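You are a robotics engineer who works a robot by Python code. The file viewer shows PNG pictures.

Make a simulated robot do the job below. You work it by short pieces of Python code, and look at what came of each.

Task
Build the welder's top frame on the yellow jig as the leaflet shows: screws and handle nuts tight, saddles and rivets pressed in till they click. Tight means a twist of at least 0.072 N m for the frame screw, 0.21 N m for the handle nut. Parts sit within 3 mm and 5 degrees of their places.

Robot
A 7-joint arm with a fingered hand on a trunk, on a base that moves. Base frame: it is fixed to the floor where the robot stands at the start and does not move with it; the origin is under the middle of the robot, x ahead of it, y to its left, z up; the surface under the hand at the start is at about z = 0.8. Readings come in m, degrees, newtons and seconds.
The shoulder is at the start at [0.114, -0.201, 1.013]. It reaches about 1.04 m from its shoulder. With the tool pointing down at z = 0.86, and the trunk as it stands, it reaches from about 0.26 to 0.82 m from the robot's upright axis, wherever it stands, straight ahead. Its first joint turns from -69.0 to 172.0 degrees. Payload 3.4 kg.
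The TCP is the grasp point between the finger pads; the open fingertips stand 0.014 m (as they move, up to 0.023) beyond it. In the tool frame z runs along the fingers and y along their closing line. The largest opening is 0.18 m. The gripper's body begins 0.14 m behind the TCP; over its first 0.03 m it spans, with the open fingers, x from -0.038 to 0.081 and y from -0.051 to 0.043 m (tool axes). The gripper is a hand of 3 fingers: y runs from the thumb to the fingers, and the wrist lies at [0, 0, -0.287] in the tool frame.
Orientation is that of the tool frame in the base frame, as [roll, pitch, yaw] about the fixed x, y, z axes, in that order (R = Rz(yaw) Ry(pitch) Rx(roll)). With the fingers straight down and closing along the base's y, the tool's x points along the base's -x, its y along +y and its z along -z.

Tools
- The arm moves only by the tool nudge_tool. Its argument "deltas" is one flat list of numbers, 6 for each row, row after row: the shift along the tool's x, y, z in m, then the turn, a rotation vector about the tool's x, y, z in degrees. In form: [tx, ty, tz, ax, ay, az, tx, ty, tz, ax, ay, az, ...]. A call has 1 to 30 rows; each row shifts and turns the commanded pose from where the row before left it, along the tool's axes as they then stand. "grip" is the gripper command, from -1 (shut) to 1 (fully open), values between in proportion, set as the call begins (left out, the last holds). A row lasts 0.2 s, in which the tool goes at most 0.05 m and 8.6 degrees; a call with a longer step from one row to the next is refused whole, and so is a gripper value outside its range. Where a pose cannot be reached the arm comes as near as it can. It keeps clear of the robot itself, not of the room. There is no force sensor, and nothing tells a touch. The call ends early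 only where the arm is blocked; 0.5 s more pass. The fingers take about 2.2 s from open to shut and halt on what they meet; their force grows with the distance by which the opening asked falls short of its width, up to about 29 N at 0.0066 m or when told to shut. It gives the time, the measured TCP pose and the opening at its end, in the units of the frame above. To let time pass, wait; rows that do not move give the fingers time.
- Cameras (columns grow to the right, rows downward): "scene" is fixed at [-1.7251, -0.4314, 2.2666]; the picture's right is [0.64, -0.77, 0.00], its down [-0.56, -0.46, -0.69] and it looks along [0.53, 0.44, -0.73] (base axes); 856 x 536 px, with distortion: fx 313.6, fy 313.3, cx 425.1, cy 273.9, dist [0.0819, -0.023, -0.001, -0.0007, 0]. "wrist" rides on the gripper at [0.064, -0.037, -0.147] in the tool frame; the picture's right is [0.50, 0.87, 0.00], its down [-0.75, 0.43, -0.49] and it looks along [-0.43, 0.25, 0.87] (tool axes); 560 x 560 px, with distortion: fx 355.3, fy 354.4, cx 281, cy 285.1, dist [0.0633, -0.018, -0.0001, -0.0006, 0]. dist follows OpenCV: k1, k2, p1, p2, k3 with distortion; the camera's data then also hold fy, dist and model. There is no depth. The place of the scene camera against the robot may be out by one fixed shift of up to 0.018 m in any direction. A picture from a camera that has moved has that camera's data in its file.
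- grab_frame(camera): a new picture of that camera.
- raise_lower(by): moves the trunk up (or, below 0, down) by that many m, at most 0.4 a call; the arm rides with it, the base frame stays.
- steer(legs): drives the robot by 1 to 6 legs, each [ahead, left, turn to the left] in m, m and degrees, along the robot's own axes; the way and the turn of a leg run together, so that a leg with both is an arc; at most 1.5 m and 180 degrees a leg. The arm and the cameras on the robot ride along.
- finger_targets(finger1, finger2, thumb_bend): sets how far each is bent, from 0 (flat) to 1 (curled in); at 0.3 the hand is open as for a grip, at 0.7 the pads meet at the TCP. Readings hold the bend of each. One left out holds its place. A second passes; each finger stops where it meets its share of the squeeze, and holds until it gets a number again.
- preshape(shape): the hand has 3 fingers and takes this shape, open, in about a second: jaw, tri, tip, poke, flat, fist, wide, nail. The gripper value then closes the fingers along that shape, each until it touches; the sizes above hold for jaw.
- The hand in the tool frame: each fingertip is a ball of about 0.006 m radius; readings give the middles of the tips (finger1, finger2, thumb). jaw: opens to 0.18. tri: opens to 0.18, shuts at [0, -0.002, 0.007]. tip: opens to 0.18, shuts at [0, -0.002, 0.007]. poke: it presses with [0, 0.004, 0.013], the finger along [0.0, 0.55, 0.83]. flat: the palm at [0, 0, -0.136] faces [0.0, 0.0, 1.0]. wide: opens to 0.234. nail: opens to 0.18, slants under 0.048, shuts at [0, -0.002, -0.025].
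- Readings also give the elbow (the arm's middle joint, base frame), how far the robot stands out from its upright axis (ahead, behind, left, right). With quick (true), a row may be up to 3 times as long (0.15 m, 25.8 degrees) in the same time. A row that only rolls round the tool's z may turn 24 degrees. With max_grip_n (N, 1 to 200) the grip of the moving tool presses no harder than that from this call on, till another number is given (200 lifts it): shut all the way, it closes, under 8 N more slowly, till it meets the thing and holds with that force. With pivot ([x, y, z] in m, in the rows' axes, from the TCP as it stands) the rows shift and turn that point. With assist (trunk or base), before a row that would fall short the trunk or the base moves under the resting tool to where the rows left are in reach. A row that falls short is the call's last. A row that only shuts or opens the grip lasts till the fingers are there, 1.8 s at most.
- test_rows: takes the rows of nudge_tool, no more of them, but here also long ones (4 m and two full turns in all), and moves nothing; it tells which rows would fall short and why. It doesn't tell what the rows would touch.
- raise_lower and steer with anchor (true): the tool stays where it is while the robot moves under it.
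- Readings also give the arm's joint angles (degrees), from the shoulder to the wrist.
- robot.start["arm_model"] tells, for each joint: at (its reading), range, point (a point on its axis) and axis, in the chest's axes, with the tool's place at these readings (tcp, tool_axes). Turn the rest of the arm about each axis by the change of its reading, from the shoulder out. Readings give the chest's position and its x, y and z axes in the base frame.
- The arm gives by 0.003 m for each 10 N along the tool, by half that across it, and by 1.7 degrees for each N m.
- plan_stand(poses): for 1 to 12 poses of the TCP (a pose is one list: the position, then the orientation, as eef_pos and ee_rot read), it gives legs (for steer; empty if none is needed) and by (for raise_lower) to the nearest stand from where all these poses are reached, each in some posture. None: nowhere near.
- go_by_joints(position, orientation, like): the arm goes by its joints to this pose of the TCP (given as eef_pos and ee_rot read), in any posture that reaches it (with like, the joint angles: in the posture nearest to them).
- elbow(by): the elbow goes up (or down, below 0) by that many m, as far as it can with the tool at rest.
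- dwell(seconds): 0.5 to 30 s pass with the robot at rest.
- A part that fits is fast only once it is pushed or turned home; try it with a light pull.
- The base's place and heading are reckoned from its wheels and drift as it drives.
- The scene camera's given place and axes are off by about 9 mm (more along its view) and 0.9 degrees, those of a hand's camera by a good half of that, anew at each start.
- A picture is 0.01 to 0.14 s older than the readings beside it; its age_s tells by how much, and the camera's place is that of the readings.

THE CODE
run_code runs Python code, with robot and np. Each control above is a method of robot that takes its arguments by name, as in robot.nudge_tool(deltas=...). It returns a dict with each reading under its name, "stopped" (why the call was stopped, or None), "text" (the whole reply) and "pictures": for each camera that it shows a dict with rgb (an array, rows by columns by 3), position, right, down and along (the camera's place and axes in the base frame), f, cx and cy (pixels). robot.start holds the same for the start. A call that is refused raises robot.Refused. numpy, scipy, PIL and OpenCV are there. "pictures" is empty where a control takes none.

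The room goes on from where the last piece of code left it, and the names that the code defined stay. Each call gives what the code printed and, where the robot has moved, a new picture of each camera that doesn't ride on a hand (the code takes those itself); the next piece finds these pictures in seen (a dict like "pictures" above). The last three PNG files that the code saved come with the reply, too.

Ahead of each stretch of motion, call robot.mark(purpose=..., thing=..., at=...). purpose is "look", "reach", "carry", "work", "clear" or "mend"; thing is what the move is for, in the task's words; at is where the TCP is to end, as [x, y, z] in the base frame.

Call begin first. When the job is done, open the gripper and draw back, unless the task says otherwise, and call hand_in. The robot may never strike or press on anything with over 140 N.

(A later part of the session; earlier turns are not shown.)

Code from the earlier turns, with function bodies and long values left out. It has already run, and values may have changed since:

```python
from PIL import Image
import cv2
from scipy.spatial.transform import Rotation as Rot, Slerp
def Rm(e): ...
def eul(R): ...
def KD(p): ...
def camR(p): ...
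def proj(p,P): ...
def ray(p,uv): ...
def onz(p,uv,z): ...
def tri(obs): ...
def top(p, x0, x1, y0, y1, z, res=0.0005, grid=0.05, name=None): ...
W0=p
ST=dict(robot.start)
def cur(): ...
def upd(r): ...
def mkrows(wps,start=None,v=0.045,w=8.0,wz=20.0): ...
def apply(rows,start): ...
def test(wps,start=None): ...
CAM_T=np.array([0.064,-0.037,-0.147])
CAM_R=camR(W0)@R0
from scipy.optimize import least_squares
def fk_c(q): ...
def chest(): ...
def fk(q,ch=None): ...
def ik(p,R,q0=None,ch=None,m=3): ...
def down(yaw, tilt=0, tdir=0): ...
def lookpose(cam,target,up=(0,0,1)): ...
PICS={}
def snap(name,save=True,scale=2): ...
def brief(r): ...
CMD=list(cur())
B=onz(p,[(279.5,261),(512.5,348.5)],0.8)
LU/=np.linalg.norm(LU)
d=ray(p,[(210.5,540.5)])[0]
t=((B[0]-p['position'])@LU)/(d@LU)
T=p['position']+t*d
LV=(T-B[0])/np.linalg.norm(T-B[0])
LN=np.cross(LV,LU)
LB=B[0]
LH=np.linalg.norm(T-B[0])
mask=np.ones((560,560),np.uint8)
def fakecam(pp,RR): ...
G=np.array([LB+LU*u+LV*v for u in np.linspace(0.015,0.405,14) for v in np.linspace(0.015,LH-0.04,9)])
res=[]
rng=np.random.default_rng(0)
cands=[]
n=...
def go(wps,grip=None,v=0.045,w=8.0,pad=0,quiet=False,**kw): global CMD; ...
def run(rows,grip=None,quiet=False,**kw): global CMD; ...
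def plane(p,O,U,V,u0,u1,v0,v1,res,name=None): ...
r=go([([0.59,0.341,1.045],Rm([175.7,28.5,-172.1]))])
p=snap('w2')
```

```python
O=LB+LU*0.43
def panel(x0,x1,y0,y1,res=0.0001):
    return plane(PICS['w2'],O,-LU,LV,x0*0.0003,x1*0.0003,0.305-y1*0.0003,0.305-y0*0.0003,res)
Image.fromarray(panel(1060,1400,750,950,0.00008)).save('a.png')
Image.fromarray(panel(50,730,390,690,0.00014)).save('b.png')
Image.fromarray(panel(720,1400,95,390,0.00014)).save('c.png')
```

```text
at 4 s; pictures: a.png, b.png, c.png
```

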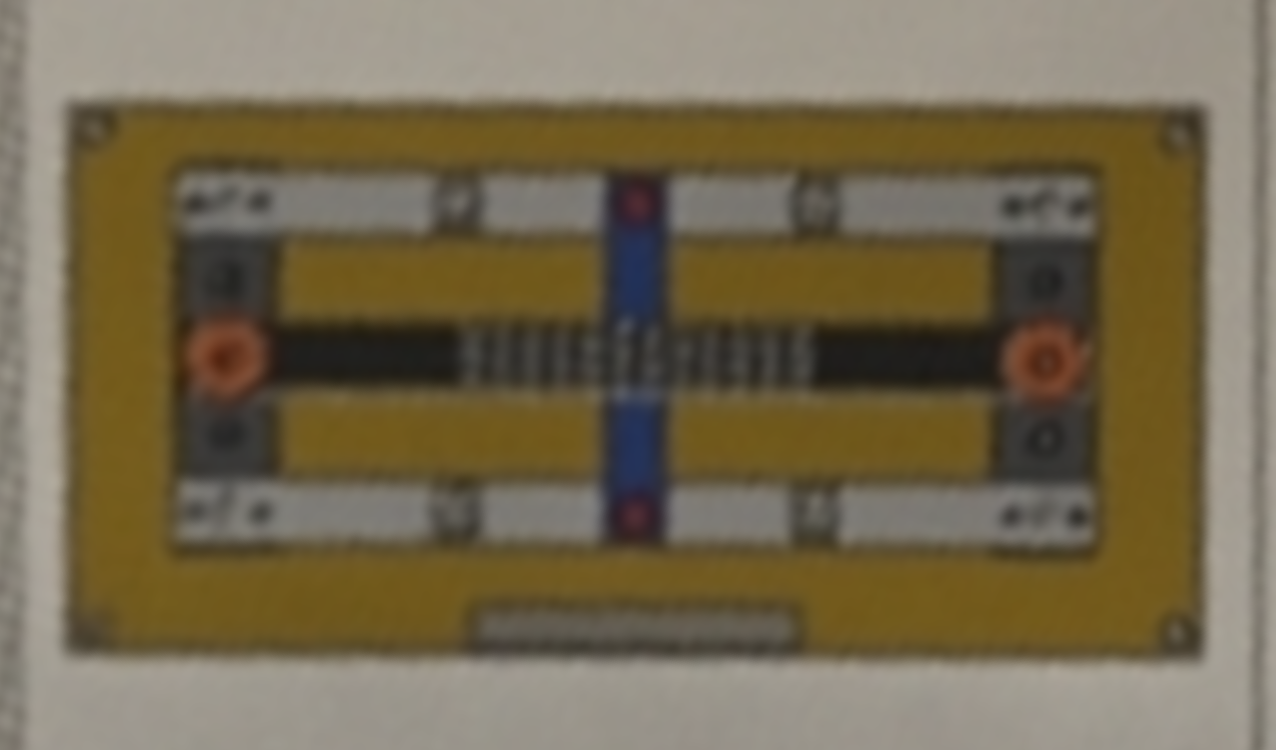

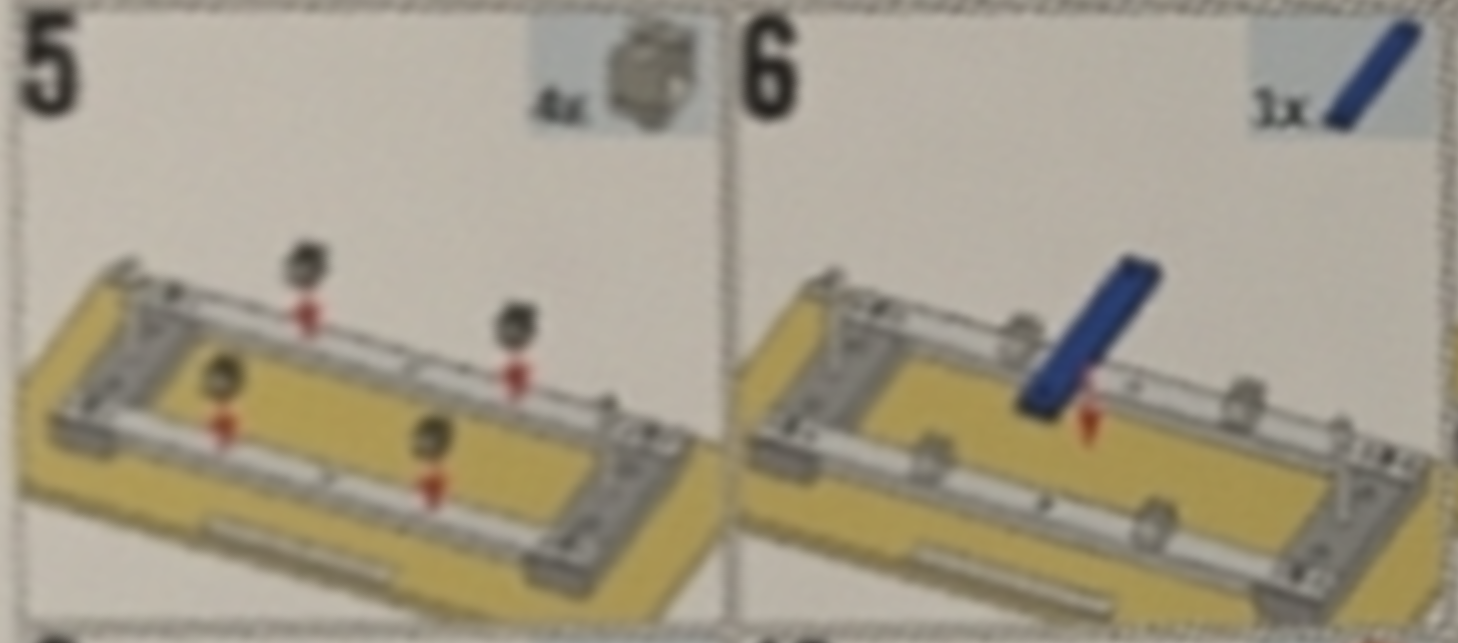

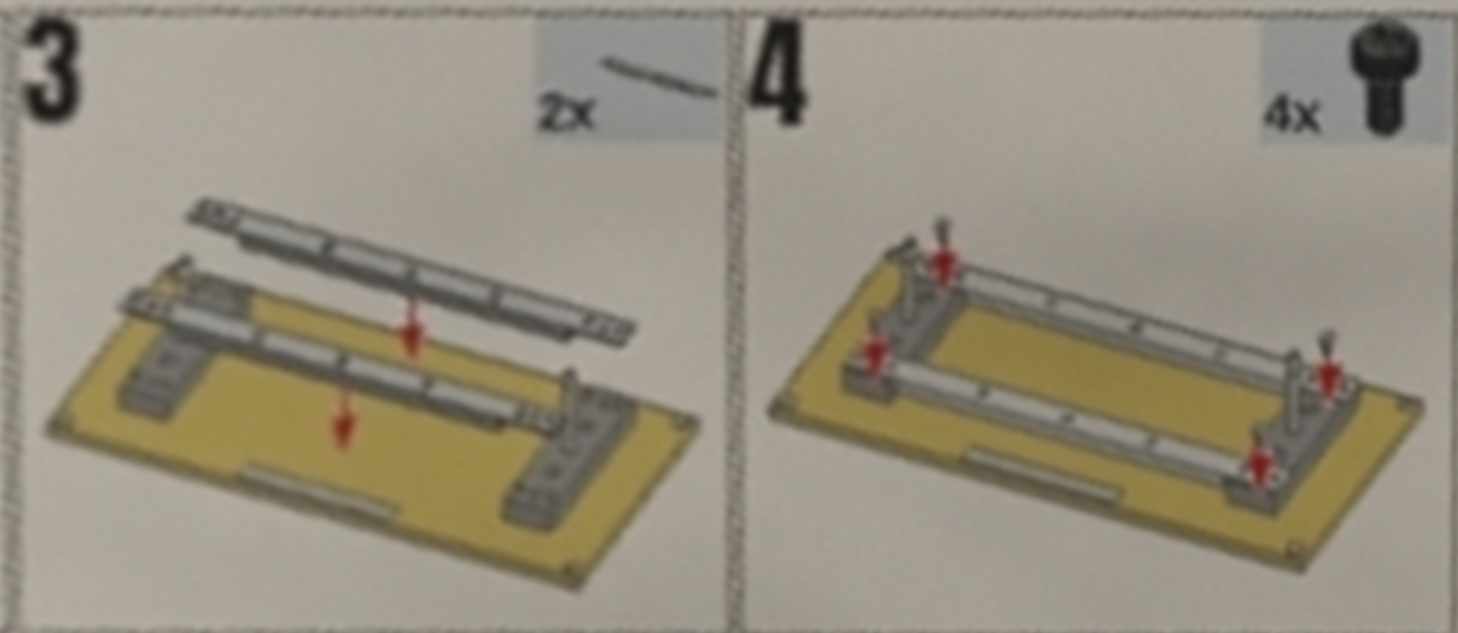

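```python
def crop(p,c,h=20,s=8):
    im=Image.fromarray(p['rgb']);return im.crop((int(c[0]-h),int(c[1]-h),int(c[0]+h),int(c[1]+h))).resize((2*h*s,2*h*s),Image.BICUBIC)
def sheet(ims,n,name,gamma=1.0):
    w=max(i.size[0] for i in ims);h=max(i.size[1] for i in ims);m=(len(ims)+n-1)//n
    o=Image.new('RGB',(w*n,h*m))
    for k,i in enumerate(ims): o.paste(i,(k%n*w,k//n*h))
    a=np.array(o).astype(float)/255
    Image.fromarray((a**gamma*255).astype(np.uint8)).save(name)
sheet([crop(W0,c) for c in [(107,15),(78,64),(286,62),(363,111),(322,139),(346,170),(304,216),(106,270),(76,227),(403,208),(132,400),(68,380)]],4,'a.png',0.7)
s=seen['scene'];Image.fromarray(s['rgb']).crop((560,160,660,250)).resize((1200,1080),Image.BICUBIC).save('b.png')
```

```text
at 4 s; pictures: a.png, b.png
```

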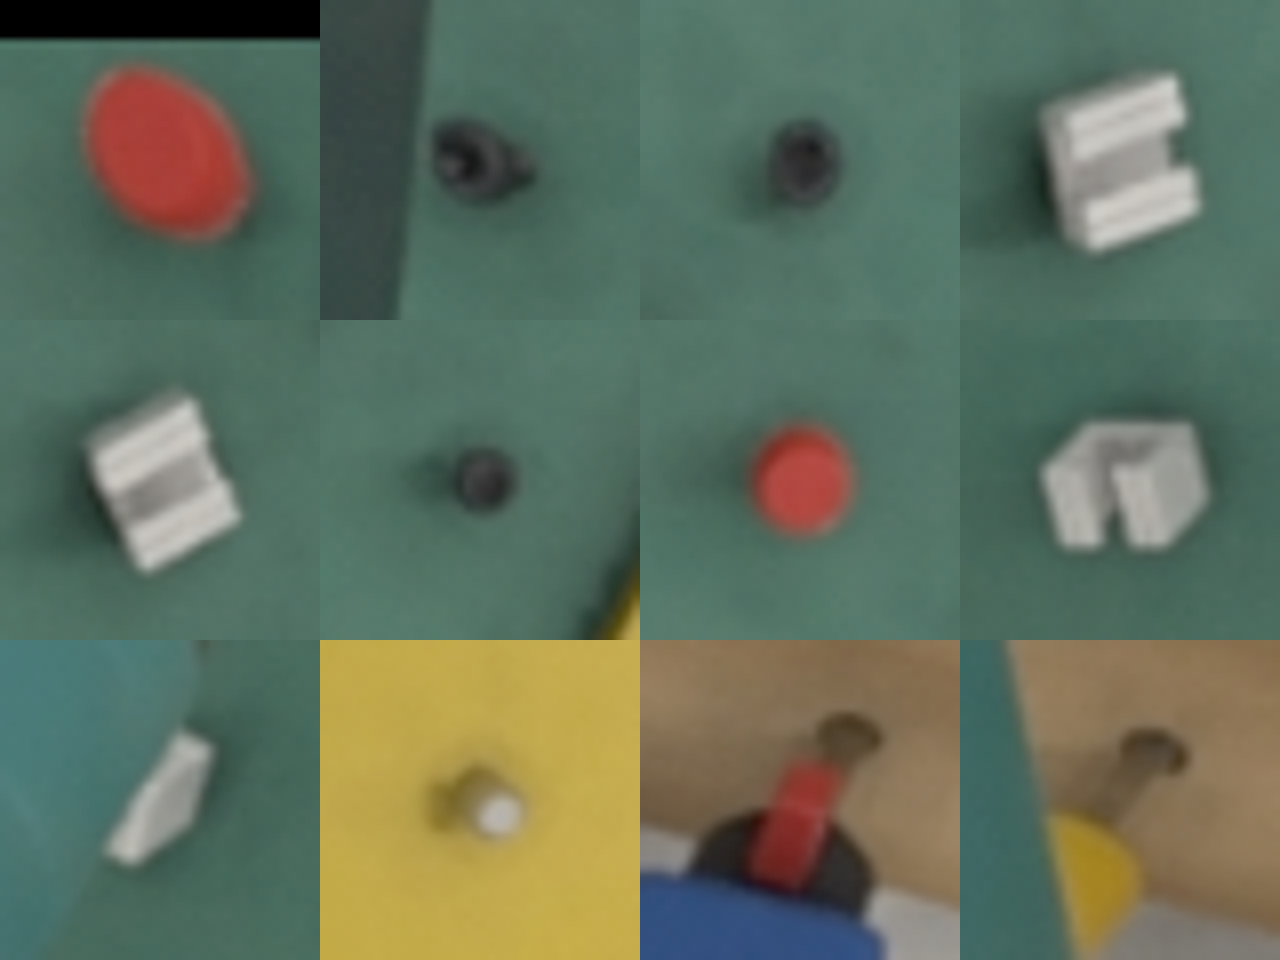

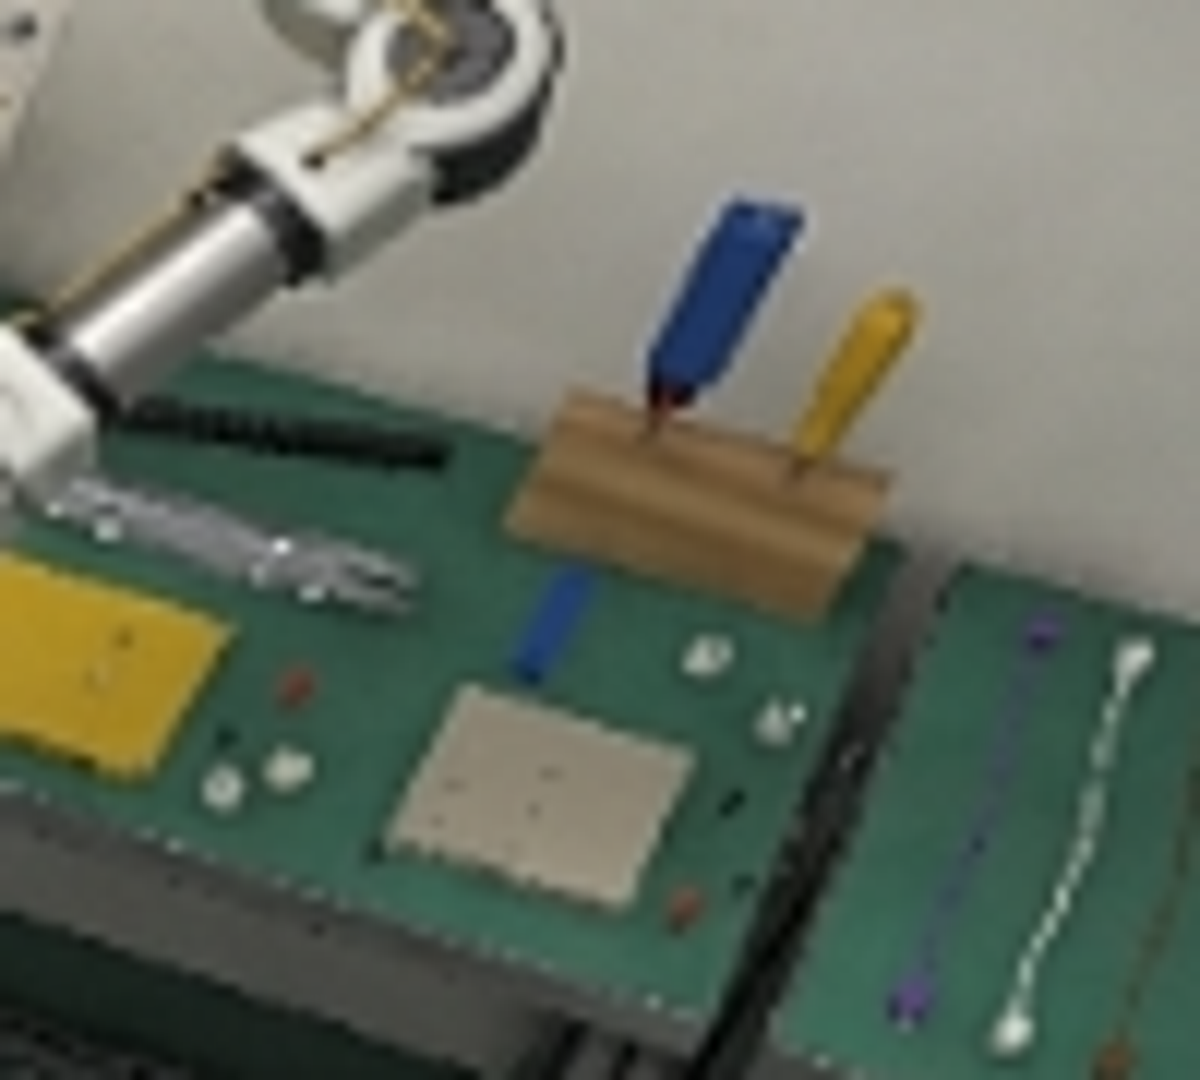

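```python
robot.mark(purpose='reach',thing='end block',at=[0.607,0.289,0.81])
go([([0.585,0.315,1.0],down(45))])
p=snap('w3')
go([([0.603,0.29,0.93],down(90))],grip=0.0)
p=snap('w4');print(ST['fingertips'],ST['bend'])
```

```text
t 6.0 pos [0.5825, 0.3183, 1.0006] rot [-179.8, -0.1, -134.9] w 0.18 q [138.3, 24.0, -88.9, 87.8, -63.2, 103.8, 112.0] stop None
   meas-cmd mm [-2.5  3.3  0.6] deg [-0.21 -0.07  0.1 ]
t 7.7 pos [0.6013, 0.2931, 0.9326] rot [179.9, -0.2, -89.7] w 0.0878 q [130.0, 28.5, -86.9, 93.2, -70.7, 102.0, 66.8] stop None
   meas-cmd mm [-1.7  3.1  2.6] deg [-0.2  0.1  0.3]
[[0.043, 0.0249, 0.007], [-0.043, 0.0242, 0.0067], [0.0002, -0.0509, 0.0071]] [0.51, 0.51, 0.5]
at 8 s; pictures: scene, w3.png, w4.png
```

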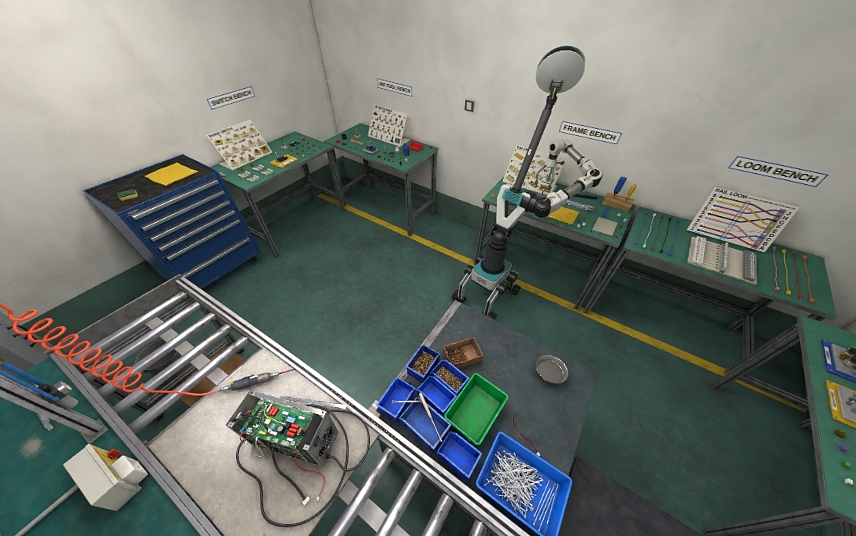

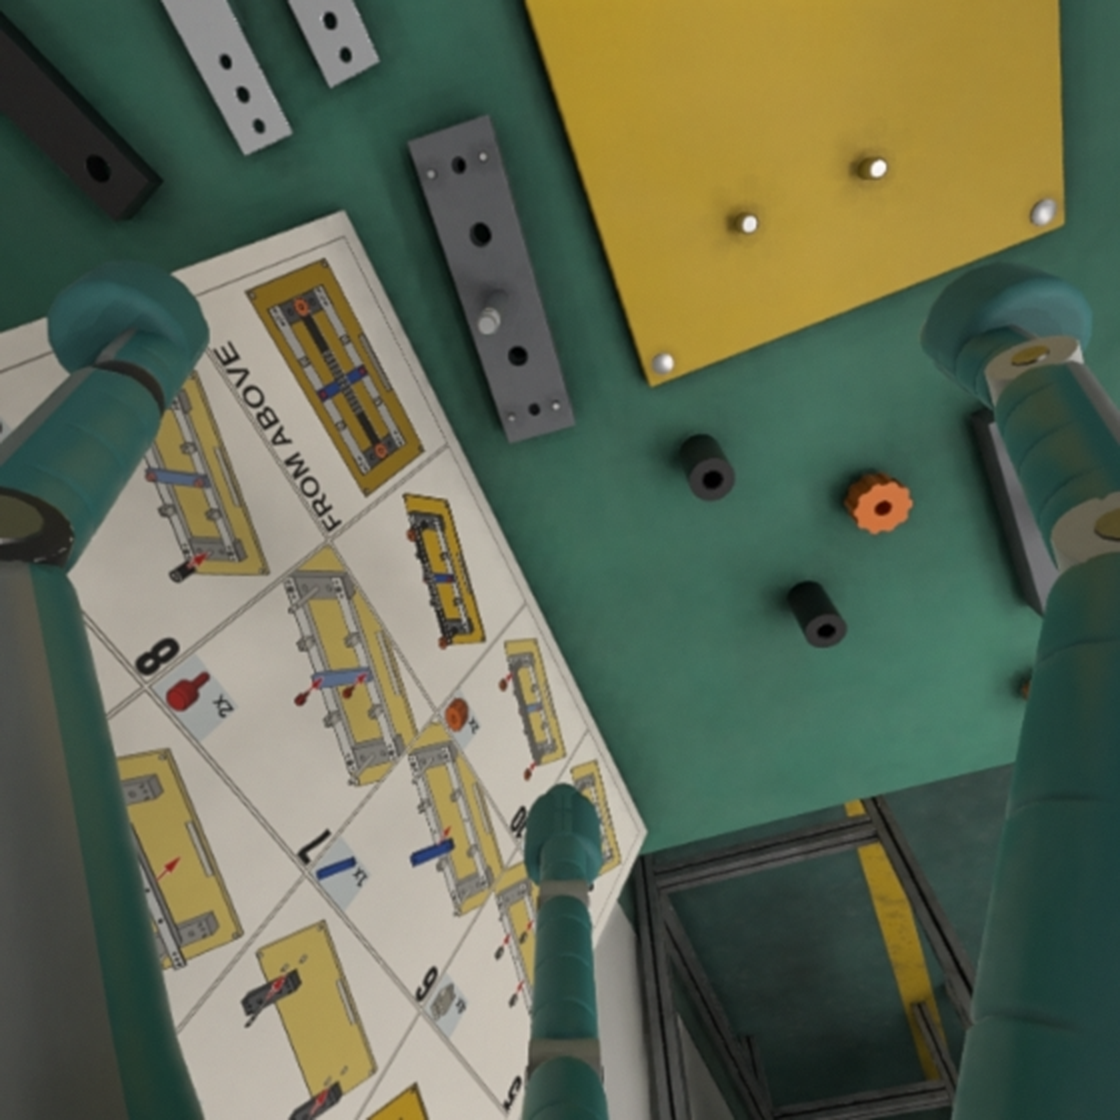

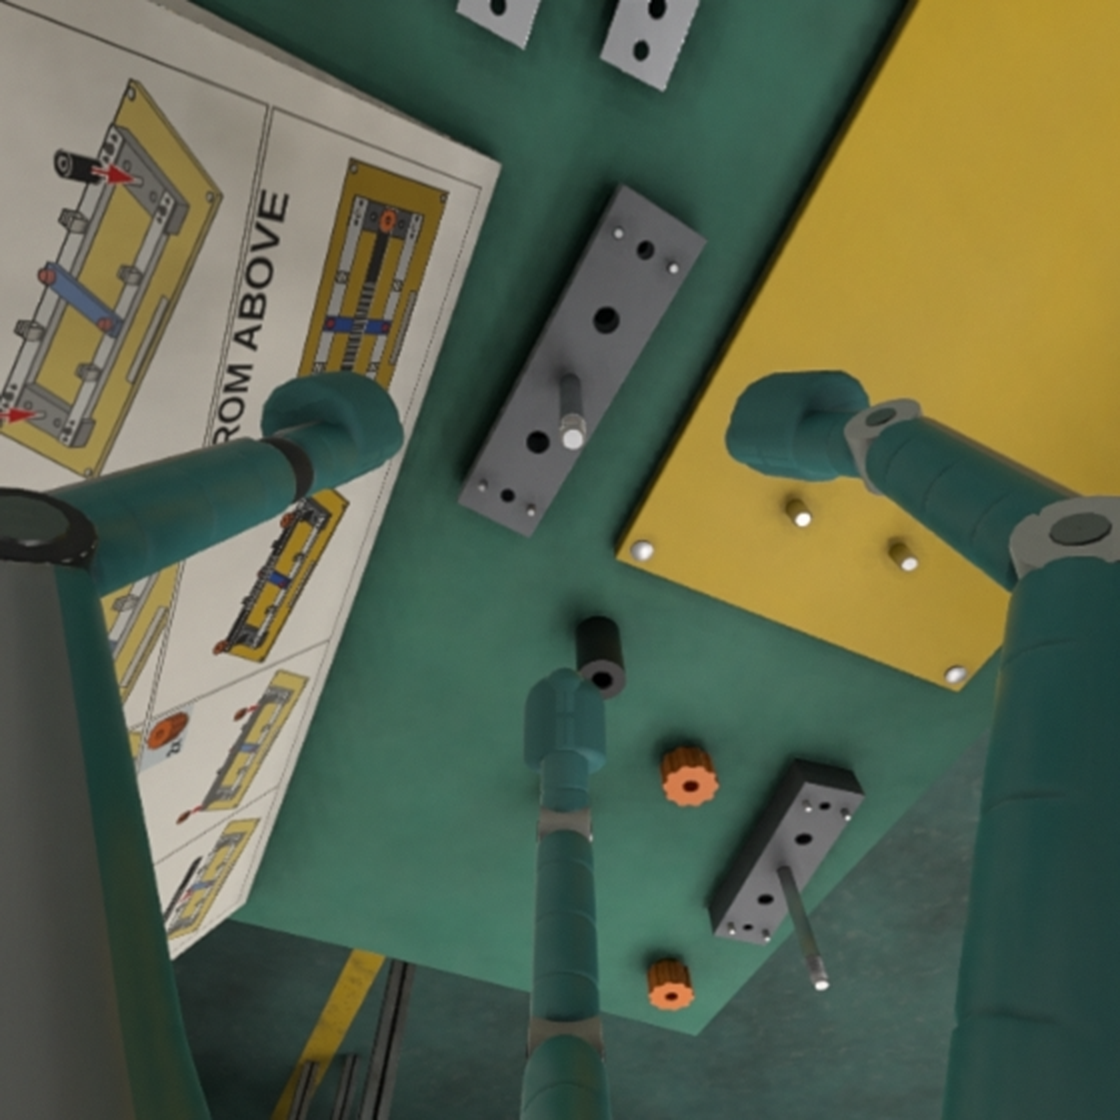

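```python
from scipy import ndimage as ndi
def tcp_of(p):
    R=camR(p).T@CAM_R;return np.array(p['position'])-R@CAM_T,R
CAM_T=PICS['w0']['R'].T@(PICS['w0']['position']-PICS['w0']['tcp'])
for k,p in PICS.items():
    a,R=tcp_of(p);print(k,np.round((a-p['tcp'])*1000,2),np.round(np.degrees(Rot.from_matrix(R@p['R'].T).as_rotvec()),2))
def blob(p,uv,rad,sign=-1,ch=None):
    # centroid of a dark (-1) or bright (+1) blob near uv, of about rad px
    im=p['rgb'].astype(float);g=im.mean(2) if ch is None else im@np.array(ch)
    c=np.array(uv,float);S=6;h=rad*1.7+1.5
    for it in range(3):
        xs=np.arange(-h,h+1e-6,1/S);X,Y=np.meshgrid(c[0]+xs,c[1]+xs)
        a=sign*cv2.remap(g.astype(np.float32),X.astype(np.float32),Y.astype(np.float32),cv2.INTER_CUBIC,borderMode=cv2.BORDER_REPLICATE)
        rr=np.hypot(X-c[0],Y-c[1]);bg=np.median(a[(rr>rad*1.35+0.8)&(rr<h)]);pk=np.percentile(a[rr<max(rad*0.7,1)],80)
        m=(a>(bg+pk)/2)&(rr<h);lab,n=ndi.label(m)
        if n==0: return c,0
        k=np.bincount(lab[rr<max(rad*0.7,1)],minlength=2)[1:].argmax()+1;m=ndi.binary_fill_holes(lab==k)
        c=np.array([X[m].mean(),Y[m].mean()])
    return c,np.sqrt(m.sum()/np.pi)/S
OBS={}
def add(pic,name,x,y,rad=None,sign=-1,sc=2,wt=1.0):
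    uv=np.array([(x+0.5)/sc-0.5,(y+0.5)/sc-0.5])
    if rad:
        c,r_=blob(PICS[pic],uv,rad,sign)
        if np.linalg.norm(c-uv)>2: print('far',pic,name,c-uv)
        else: uv=c
    OBS[(pic,name)]=(uv,wt)
for n,x,y,r_ in [('Ah1',646,249,4),('AH1',607,319,6),('AH2',538,441,5.5),('Ah2',508,495,3.5),('r1a',641,50,4),('r1b',657,9,4),('sp1',602,679,4.5),('nut1',690,786,3),('nut2',671,996,2.5),('Bh1',825,805,2.5),('BH1',803,838,3.5),('BH2',765,899,3.5),('Bh2',748,927,2)]: add('w4',n,x,y,r_)
for n,x,y,r_ in [('Astud',573,438,5),('L1',803,518,3.5),('L2',909,563,3.5),('Bstud',822,985,3)]: add('w4',n,x,y,r_,1)
for n,x,y in [('C1',642,550),('C2',955,674),('lf',500,164),('J1',616,556),('J2',960,691),('Ac1',623,184),('Ac2',706,241),('Ac3',529,537),('Ac4',459,500)]: add('w4',n,x,y,wt=0.4)
for n,x,y,r_ in [('Ah1',459,164,4),('AH1',480,234,5.5),('AH2',517,355,5),('Ah2',534,409,3),('r1a',345,54,3.5),('r1b',330,20,3.5),('r2a',259,126,3.5),('r2b',243,94,3.5),('r2c',225,61,3.5),('hd1',98,168,6),('sp1',713,479,4.5),('sp2',826,630,4),('nut1',883,508,3.5)]: add('w3',n,x,y,r_)
for n,x,y,r_ in [('L1',749,223,3.5),('L2',878,168,4)]: add('w3',n,x,y,r_,1)
for n,x,y in [('Astud',487,323),('C1',663,363),('C2',1044,211),('lf',344,211),('J1',650,387),('J2',1065,224),('Ac1',408,142),('Ac2',488,115),('Ac3',574,425),('Ac4',509,443)]: add('w3',n,x,y,wt=0.4)
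for n,x,y,r_ in [('AH2',582,68,6),('Ah2',631,116,3.5),('hd1',223,146,5),('sp1',870,62,7),('r2a',269,15,3)]: add('w2',n,x,y,r_)
for n,x,y in [('lf',369,37),('Astud',491,95),('Ac3',683,98),('Ac4',630,168)]: add('w2',n,x,y,wt=0.4)
for n,x,y,r_ in [('Ah1',600,456,2.5),('AH1',637,475,3.5),('AH2',708,512,3.5),('Ah2',741,529,2.5),('r1a',512,459,2),('r1b',495,452,2),('r1c',477,446,2),('r1d',370,405,2.5),('r1e',266,365,3),('r2a',498,522,2),('r2b',482,517,2),('r2c',465,511,2),('r2d',364,472,2.5),('r2e',265,434,2.5),('hd1',449,601,3),('sp1',898,480,3.5),('r1g',18,269,2.5),('r2g',31,345,2.5)]: add('w1',n,x,y,r_)
for n,x,y,r_ in [('L1',785,335,3),('L2',843,237,3.5)]: add('w1',n,x,y,r_,1)
for n,x,y in [('R1',284,89),('C1',800,438),('C2',991,134),('C3',178,158),('lf',559,522),('J1',804,457),('J2',1017,123),('J3',160,169),('Astud',688,539)]: add('w1',n,x,y,wt=0.4)
for n,x,y,r_ in [('r1a',855,714,1.7),('r1b',843,709,1.7),('r1c',830,705,1.7),('r1d',752,678,2.2),('r1e',678,652,2.2),('r1f',602,626,2.2),('r1g',515,596,1.8),('r1h',500,590,1.8),('r1i',484,585,1.8),('r2a',831,757,1.7),('r2b',819,753,1.7),('r2c',807,748,1.7),('r2d',732,722,2),('r2e',662,697,2),('r2f',589,671,2),('r2g',505,642,1.7),('r2h',490,637,1.7),('r2i',475,632,1.7),('hd1',776,812,2.5),('hd2',440,788,2.8),('Ah1',936,716,2),('AH1',963,730,3)]: add('w0',n,x,y,r_)
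for n,x,y in [('R1',763,494),('R2',810,419),('C3',660,528),('C4',804,271),('J3',642,534),('J4',799,249),('lf',882,755)]: add('w0',n,x,y,wt=0.4)
STAND={'w0':0,'w1':1,'w2':2,'w3':2,'w4':2}
HE=np.zeros(6);PX={}
def calcam(p,he=None,d=None):
    he=HE if he is None else he
    a,R=p['pose'] if 'pose' in p else tcp_of(p)
    if d is not None:
        D=Rot.from_rotvec(d[3:]).as_matrix();a=a+d[:3];R=D@R
    M=CAM_R@Rot.from_rotvec(he[3:]).as_matrix().T@R.T
    o=dict(p);o.update(position=a+R@(CAM_T+he[:3]),right=M[0],down=M[1],along=M[2],pose=(a,R));return o
def ba(pics,ref,extra=None,verbose=True,sig=(0.0004,0.0015),fixhe=False,ssig=(0.005,0.005)):
    global HE
    ob=[(k,v) for k,v in OBS.items() if k[0] in pics]
    from collections import Counter
    cnt=Counter(k[1] for k,v in ob);names=sorted(n for n in cnt if cnt[n]>=2);ob=[o for o in ob if o[0][1] in names]
    X0=np.array([tri([(calcam(PICS[k[0]]),v[0]) for k,v in ob if k[1]==n])[0] for n in names])
    st=sorted(set(STAND[p] for p in pics)-{ref});ni={n:i for i,n in enumerate(names)}
    by={p:([ni[k[1]] for k,v in ob if k[0]==p],np.array([v[0] for k,v in ob if k[0]==p]).reshape(-1,2),np.array([v[1] for k,v in ob if k[0]==p])) for p in pics}
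    for p in pics: PICS[p]['pose']=tcp_of(PICS[p])
    def unpack(x):
        he=x[:6];d=x[6:6+6*len(pics)].reshape(-1,6);s=x[6+6*len(pics):6+6*len(pics)+3*len(st)].reshape(-1,3);X=x[6+6*len(pics)+3*len(st):].reshape(-1,3)
        cams={}
        for i,p in enumerate(pics):
            dd=d[i].copy()
            if STAND[p]!=ref: ss=s[st.index(STAND[p])];dd[:2]+=ss[:2];dd[5]+=ss[2]
            cams[p]=calcam(PICS[p],he,dd)
        return he,d,s,X,cams
    def f(x):
        he,d,s,X,cams=unpack(x);out=[]
        for p in pics:
            ii,uv,wt=by[p]
            if len(ii): out.append(((proj(cams[p],X[ii])-uv)*wt[:,None]/0.25).ravel())
        out+=[he[:3]/0.004,he[3:]/0.008,(d[:,:3]/sig[0]).ravel(),(d[:,3:]/sig[1]).ravel(),(s/np.array([ssig[0],ssig[0],ssig[1]])).ravel()]
        if extra: out.append(extra({n:X[ni[n]] for n in names},he))
        return np.concatenate(out)
    x0=np.r_[HE,np.zeros(6*len(pics)+3*len(st)),X0.ravel()]
    s_=least_squares(f,x0,x_scale=0.001,loss='soft_l1',f_scale=1.5,max_nfev=30)
    he,d,s,X,cams=unpack(s_.x);cov=np.linalg.inv(s_.jac.T@s_.jac);sd=np.sqrt(np.diag(cov))
    if not fixhe: HE=he.copy()
    print('HE mm',np.round(he[:3]*1000,2),'deg',np.round(np.degrees(he[3:]),2),'sd',np.round(sd[:3]*1000,2),np.round(np.degrees(sd[3:6]),2));print('stands',st,np.round(s*[1000,1000,57.3],2))
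    for i,p in enumerate(pics):
        ii,uv,wt=by[p];e=np.linalg.norm(proj(cams[p],X[ii])-uv,axis=1);PICS[p]['cal']=cams[p]
        if verbose: print(p,'rms',np.round(np.sqrt(np.mean(e**2)),2),np.round(d[i]*np.r_[[1000]*3,[57.3]*3],2),[(names[j],round(float(ee),1)) for j,ee in zip(ii,e) if ee>1])
    for n in names: PX[n]=X[ni[n]]
    return names
names=ba(['w0','w1','w2','w3','w4'],2)
for n in names: print(n,PX[n])
```

```text
w0 [0. 0. 0.] [ 0. -0. -0.]
w1 [-1.54 -0.11  0.06] [-0.18  0.1   0.01]
w2 [ 0.21 -0.19  2.02] [-0.15  0.07 -0.19]
w3 [0.99 1.8  0.91] [-0.21 -0.01  0.03]
w4 [-0.87  0.93  0.04] [-0.07 -0.36 -0.1 ]
far w4 r1b [-0.0159 -3.1225]
HE mm [ 6.14 -3.4  -6.22] deg [-0.03 -0.14  0.07] sd [1.19 0.99 2.02] [0.11 0.16 0.27]
stands [0, 1] [[-2.31 -2.35 -0.02]
 [ 1.01  1.17  0.02]]
w0 rms 0.16 [-0.01 -0.01 -0.09 -0.03  0.   -0.  ] []
w1 rms 0.24 [ 0.01  0.01  0.35  0.01 -0.02  0.  ] []
w2 rms 0.41 [ 0.07 -0.2  -0.54  0.01  0.02 -0.  ] []
w3 rms 0.33 [-0.03  0.22  0.04  0.03 -0.   -0.02] []
w4 rms 0.42 [-0.03 -0.01  0.15 -0.01 -0.01  0.03] [('J1', 1.0), ('Ac4', 1.2)]
AH1 [0.6036 0.2577 0.8168]
AH2 [0.6028 0.3099 0.8167]
Ac1 [0.6212 0.2192 0.816 ]
Ac2 [0.5874 0.2189 0.8157]
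Ac3 [0.5851 0.3492 0.8141]
Ac4 [0.619  0.3494 0.8153]
Ah1 [0.6041 0.2317 0.8168]
Ah2 [0.6024 0.336  0.8167]
Astud [0.6031 0.2838 0.8796]
C1 [0.5375 0.333  0.8083]
C2 [0.3718 0.3137 0.8094]
C3 [ 0.5783 -0.0278  0.8092]
J1 [0.5457 0.3421 0.8084]
J2 [0.363  0.3208 0.8098]
J3 [ 0.5882 -0.035   0.8074]
L1 [0.4935 0.2831 0.8213]
L2 [0.4418 0.2773 0.8212]
R1 [0.5239 0.0107 0.8186]
hd1 [0.7468 0.1973 0.8135]
lf [0.6593 0.235  0.8055]
nut1 [0.4446 0.4313 0.8194]
r1a [0.6352 0.1864 0.8097]
r1b [0.6364 0.1757 0.8098]
r1c [0.6382 0.1648 0.8095]
r1d [0.6467 0.0991 0.8094]
r1e [0.6549 0.0394 0.8091]
r1g [ 0.6715 -0.0857  0.809 ]
r2a [0.6782 0.1991 0.8101]
r2b [0.6794 0.1882 0.8099]
r2c [0.6808 0.1772 0.8097]
r2d [0.6883 0.1115 0.8095]
r2e [0.695  0.0519 0.8093]
r2g [ 0.7094 -0.0737  0.809 ]
sp1 [0.527  0.3864 0.8343]
at 8 s; pictures: none, as the robot has not moved
```

```python
def view(p,c,h,s,marks=(),circles=(),gamma=0.75,lines=()):
    # enlarged crop about pixel c with overlays (world points / spheres / polylines)
    x0,y0=c[0]-h,c[1]-h;n=int(2*h*s)
    X,Y=np.meshgrid(x0+np.arange(n)/s,y0+np.arange(n)/s)
    im=cv2.remap(p['rgb'],X.astype(np.float32),Y.astype(np.float32),cv2.INTER_CUBIC)
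    im=np.ascontiguousarray(((im/255.)**gamma*255).astype(np.uint8))
    T=lambda uv:(uv-[x0,y0])*s
    for P in marks:
        u=T(proj(p,P)[0]);cv2.drawMarker(im,(int(round(u[0])),int(round(u[1]))),(255,0,255),cv2.MARKER_CROSS,9,1)
    for P,r_ in circles:
        d=P-p['position'];d/=np.linalg.norm(d);a=np.cross(d,[1,0,0.1]);a/=np.linalg.norm(a);b=np.cross(d,a);t=np.linspace(0,6.283,40)
        u=T(proj(p,P+r_*(np.outer(np.cos(t),a)+np.outer(np.sin(t),b))));cv2.polylines(im,[np.round(u*16).astype(np.int32)],True,(255,255,0),1,cv2.LINE_AA,4)
    for L in lines:
        u=T(proj(p,L));cv2.polylines(im,[np.round(u*16).astype(np.int32)],False,(0,255,255),1,cv2.LINE_AA,4)
    return Image.fromarray(im)
ims=[]
for k,tips in (('w3',robot.start['fingertips']),('w4',ST['fingertips'])):
    p=calcam(PICS[k]);a,R=p['pose']
    for t in tips:
        P=a+R@np.array(t);ims.append(view(p,proj(p,P)[0],45,4.5,[P],[(P,0.006)]))
sheet(ims,3,'a.png')
p=PICS['w4']['cal']
Image.fromarray(plane(p,O+[-0.003,-0.002,0.003],-LU,LV,0.3,0.43,0.0,0.17,0.00014)).save('b.png')
p=PICS['w3']['cal']
Image.fromarray(plane(p,O+[-0.003,-0.002,0.003],-LU,LV,0.2,0.43,0.0,0.17,0.00016)).save('c.png')
```

```text
at 8 s; pictures: a.png, b.png, c.png
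```

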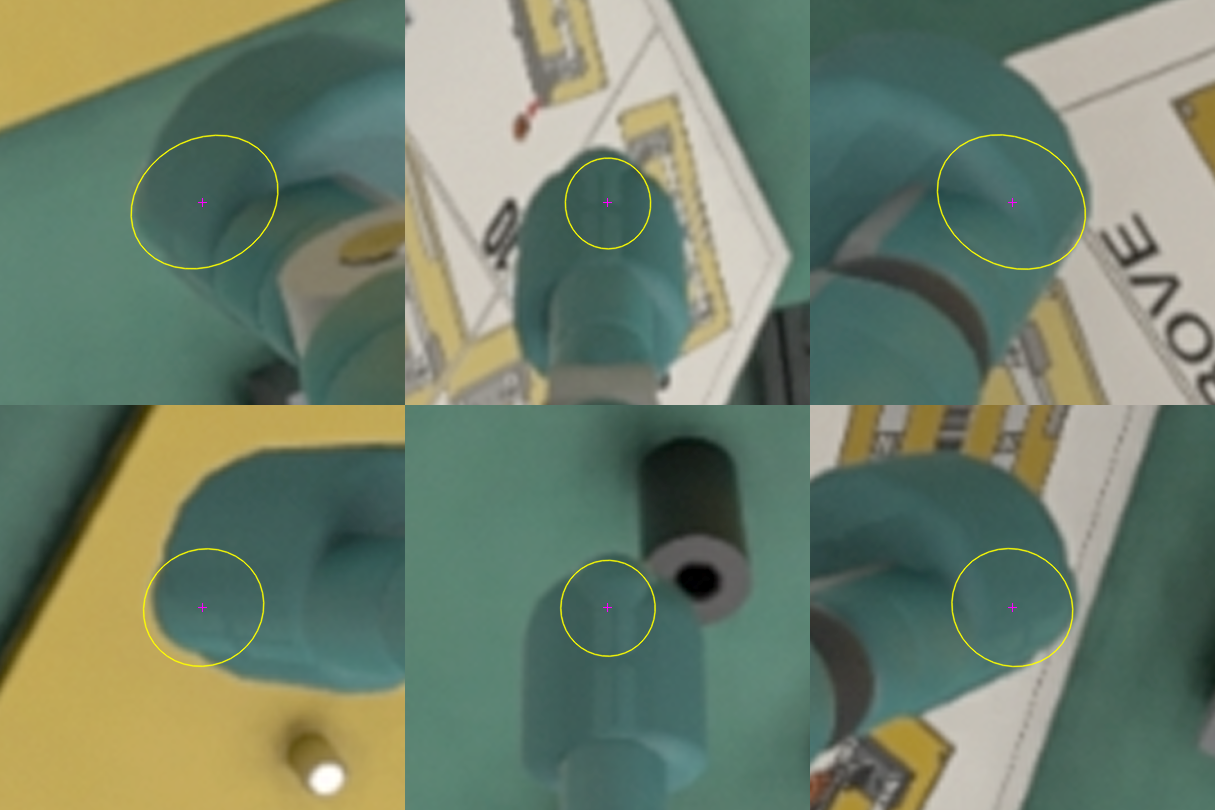

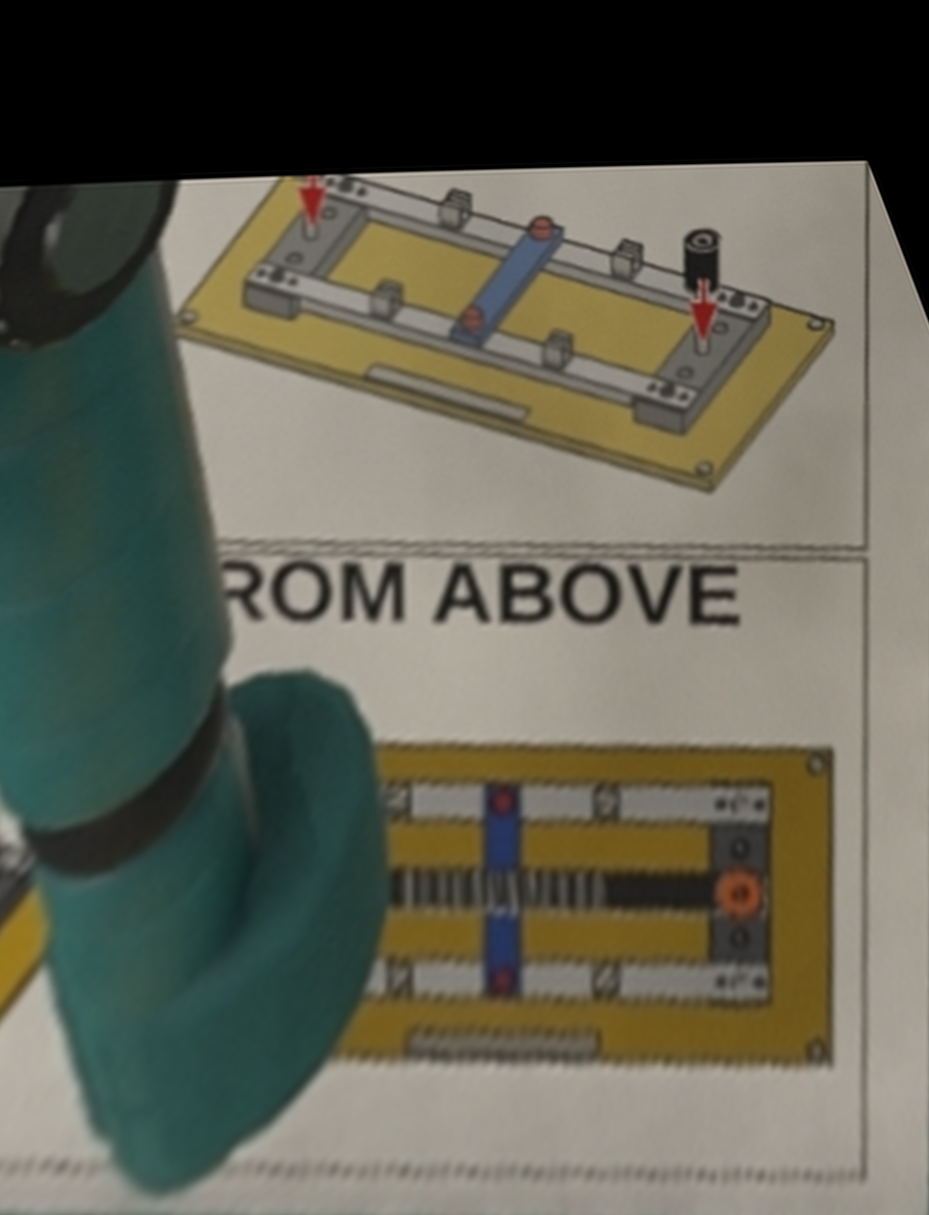

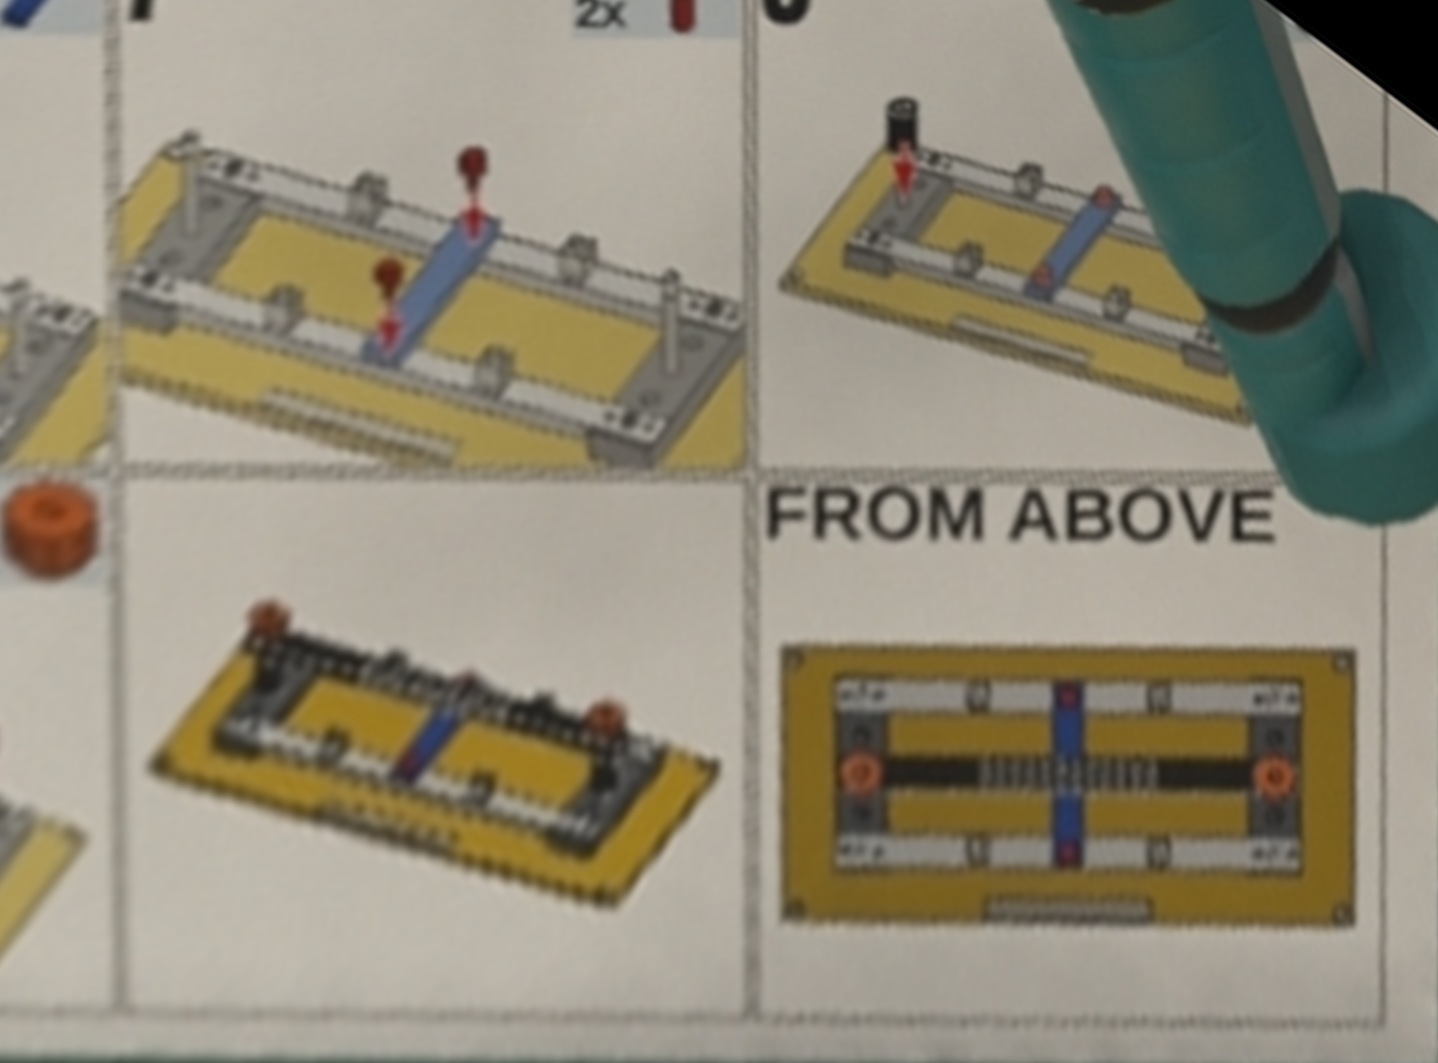

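```python
p=PICS['w4']['cal']
Image.fromarray(plane(p,O+[-0.003,-0.002,0.003],-LU,LV,0.345,0.415,0.11,0.15,0.00005)).save('b.png')
Image.fromarray(plane(PICS['w3']['cal'],O+[-0.003,-0.002,0.003],-LU,LV,0.09,0.135,0.15,0.2,0.00008)).save('c.png')
top(PICS['w4']['cal'],0.55,0.68,0.2,0.37,0.8167,res=0.00015,grid=0.02,name='a.png');
```

```text
at 8 s; pictures: b.png, c.png, a.png
```

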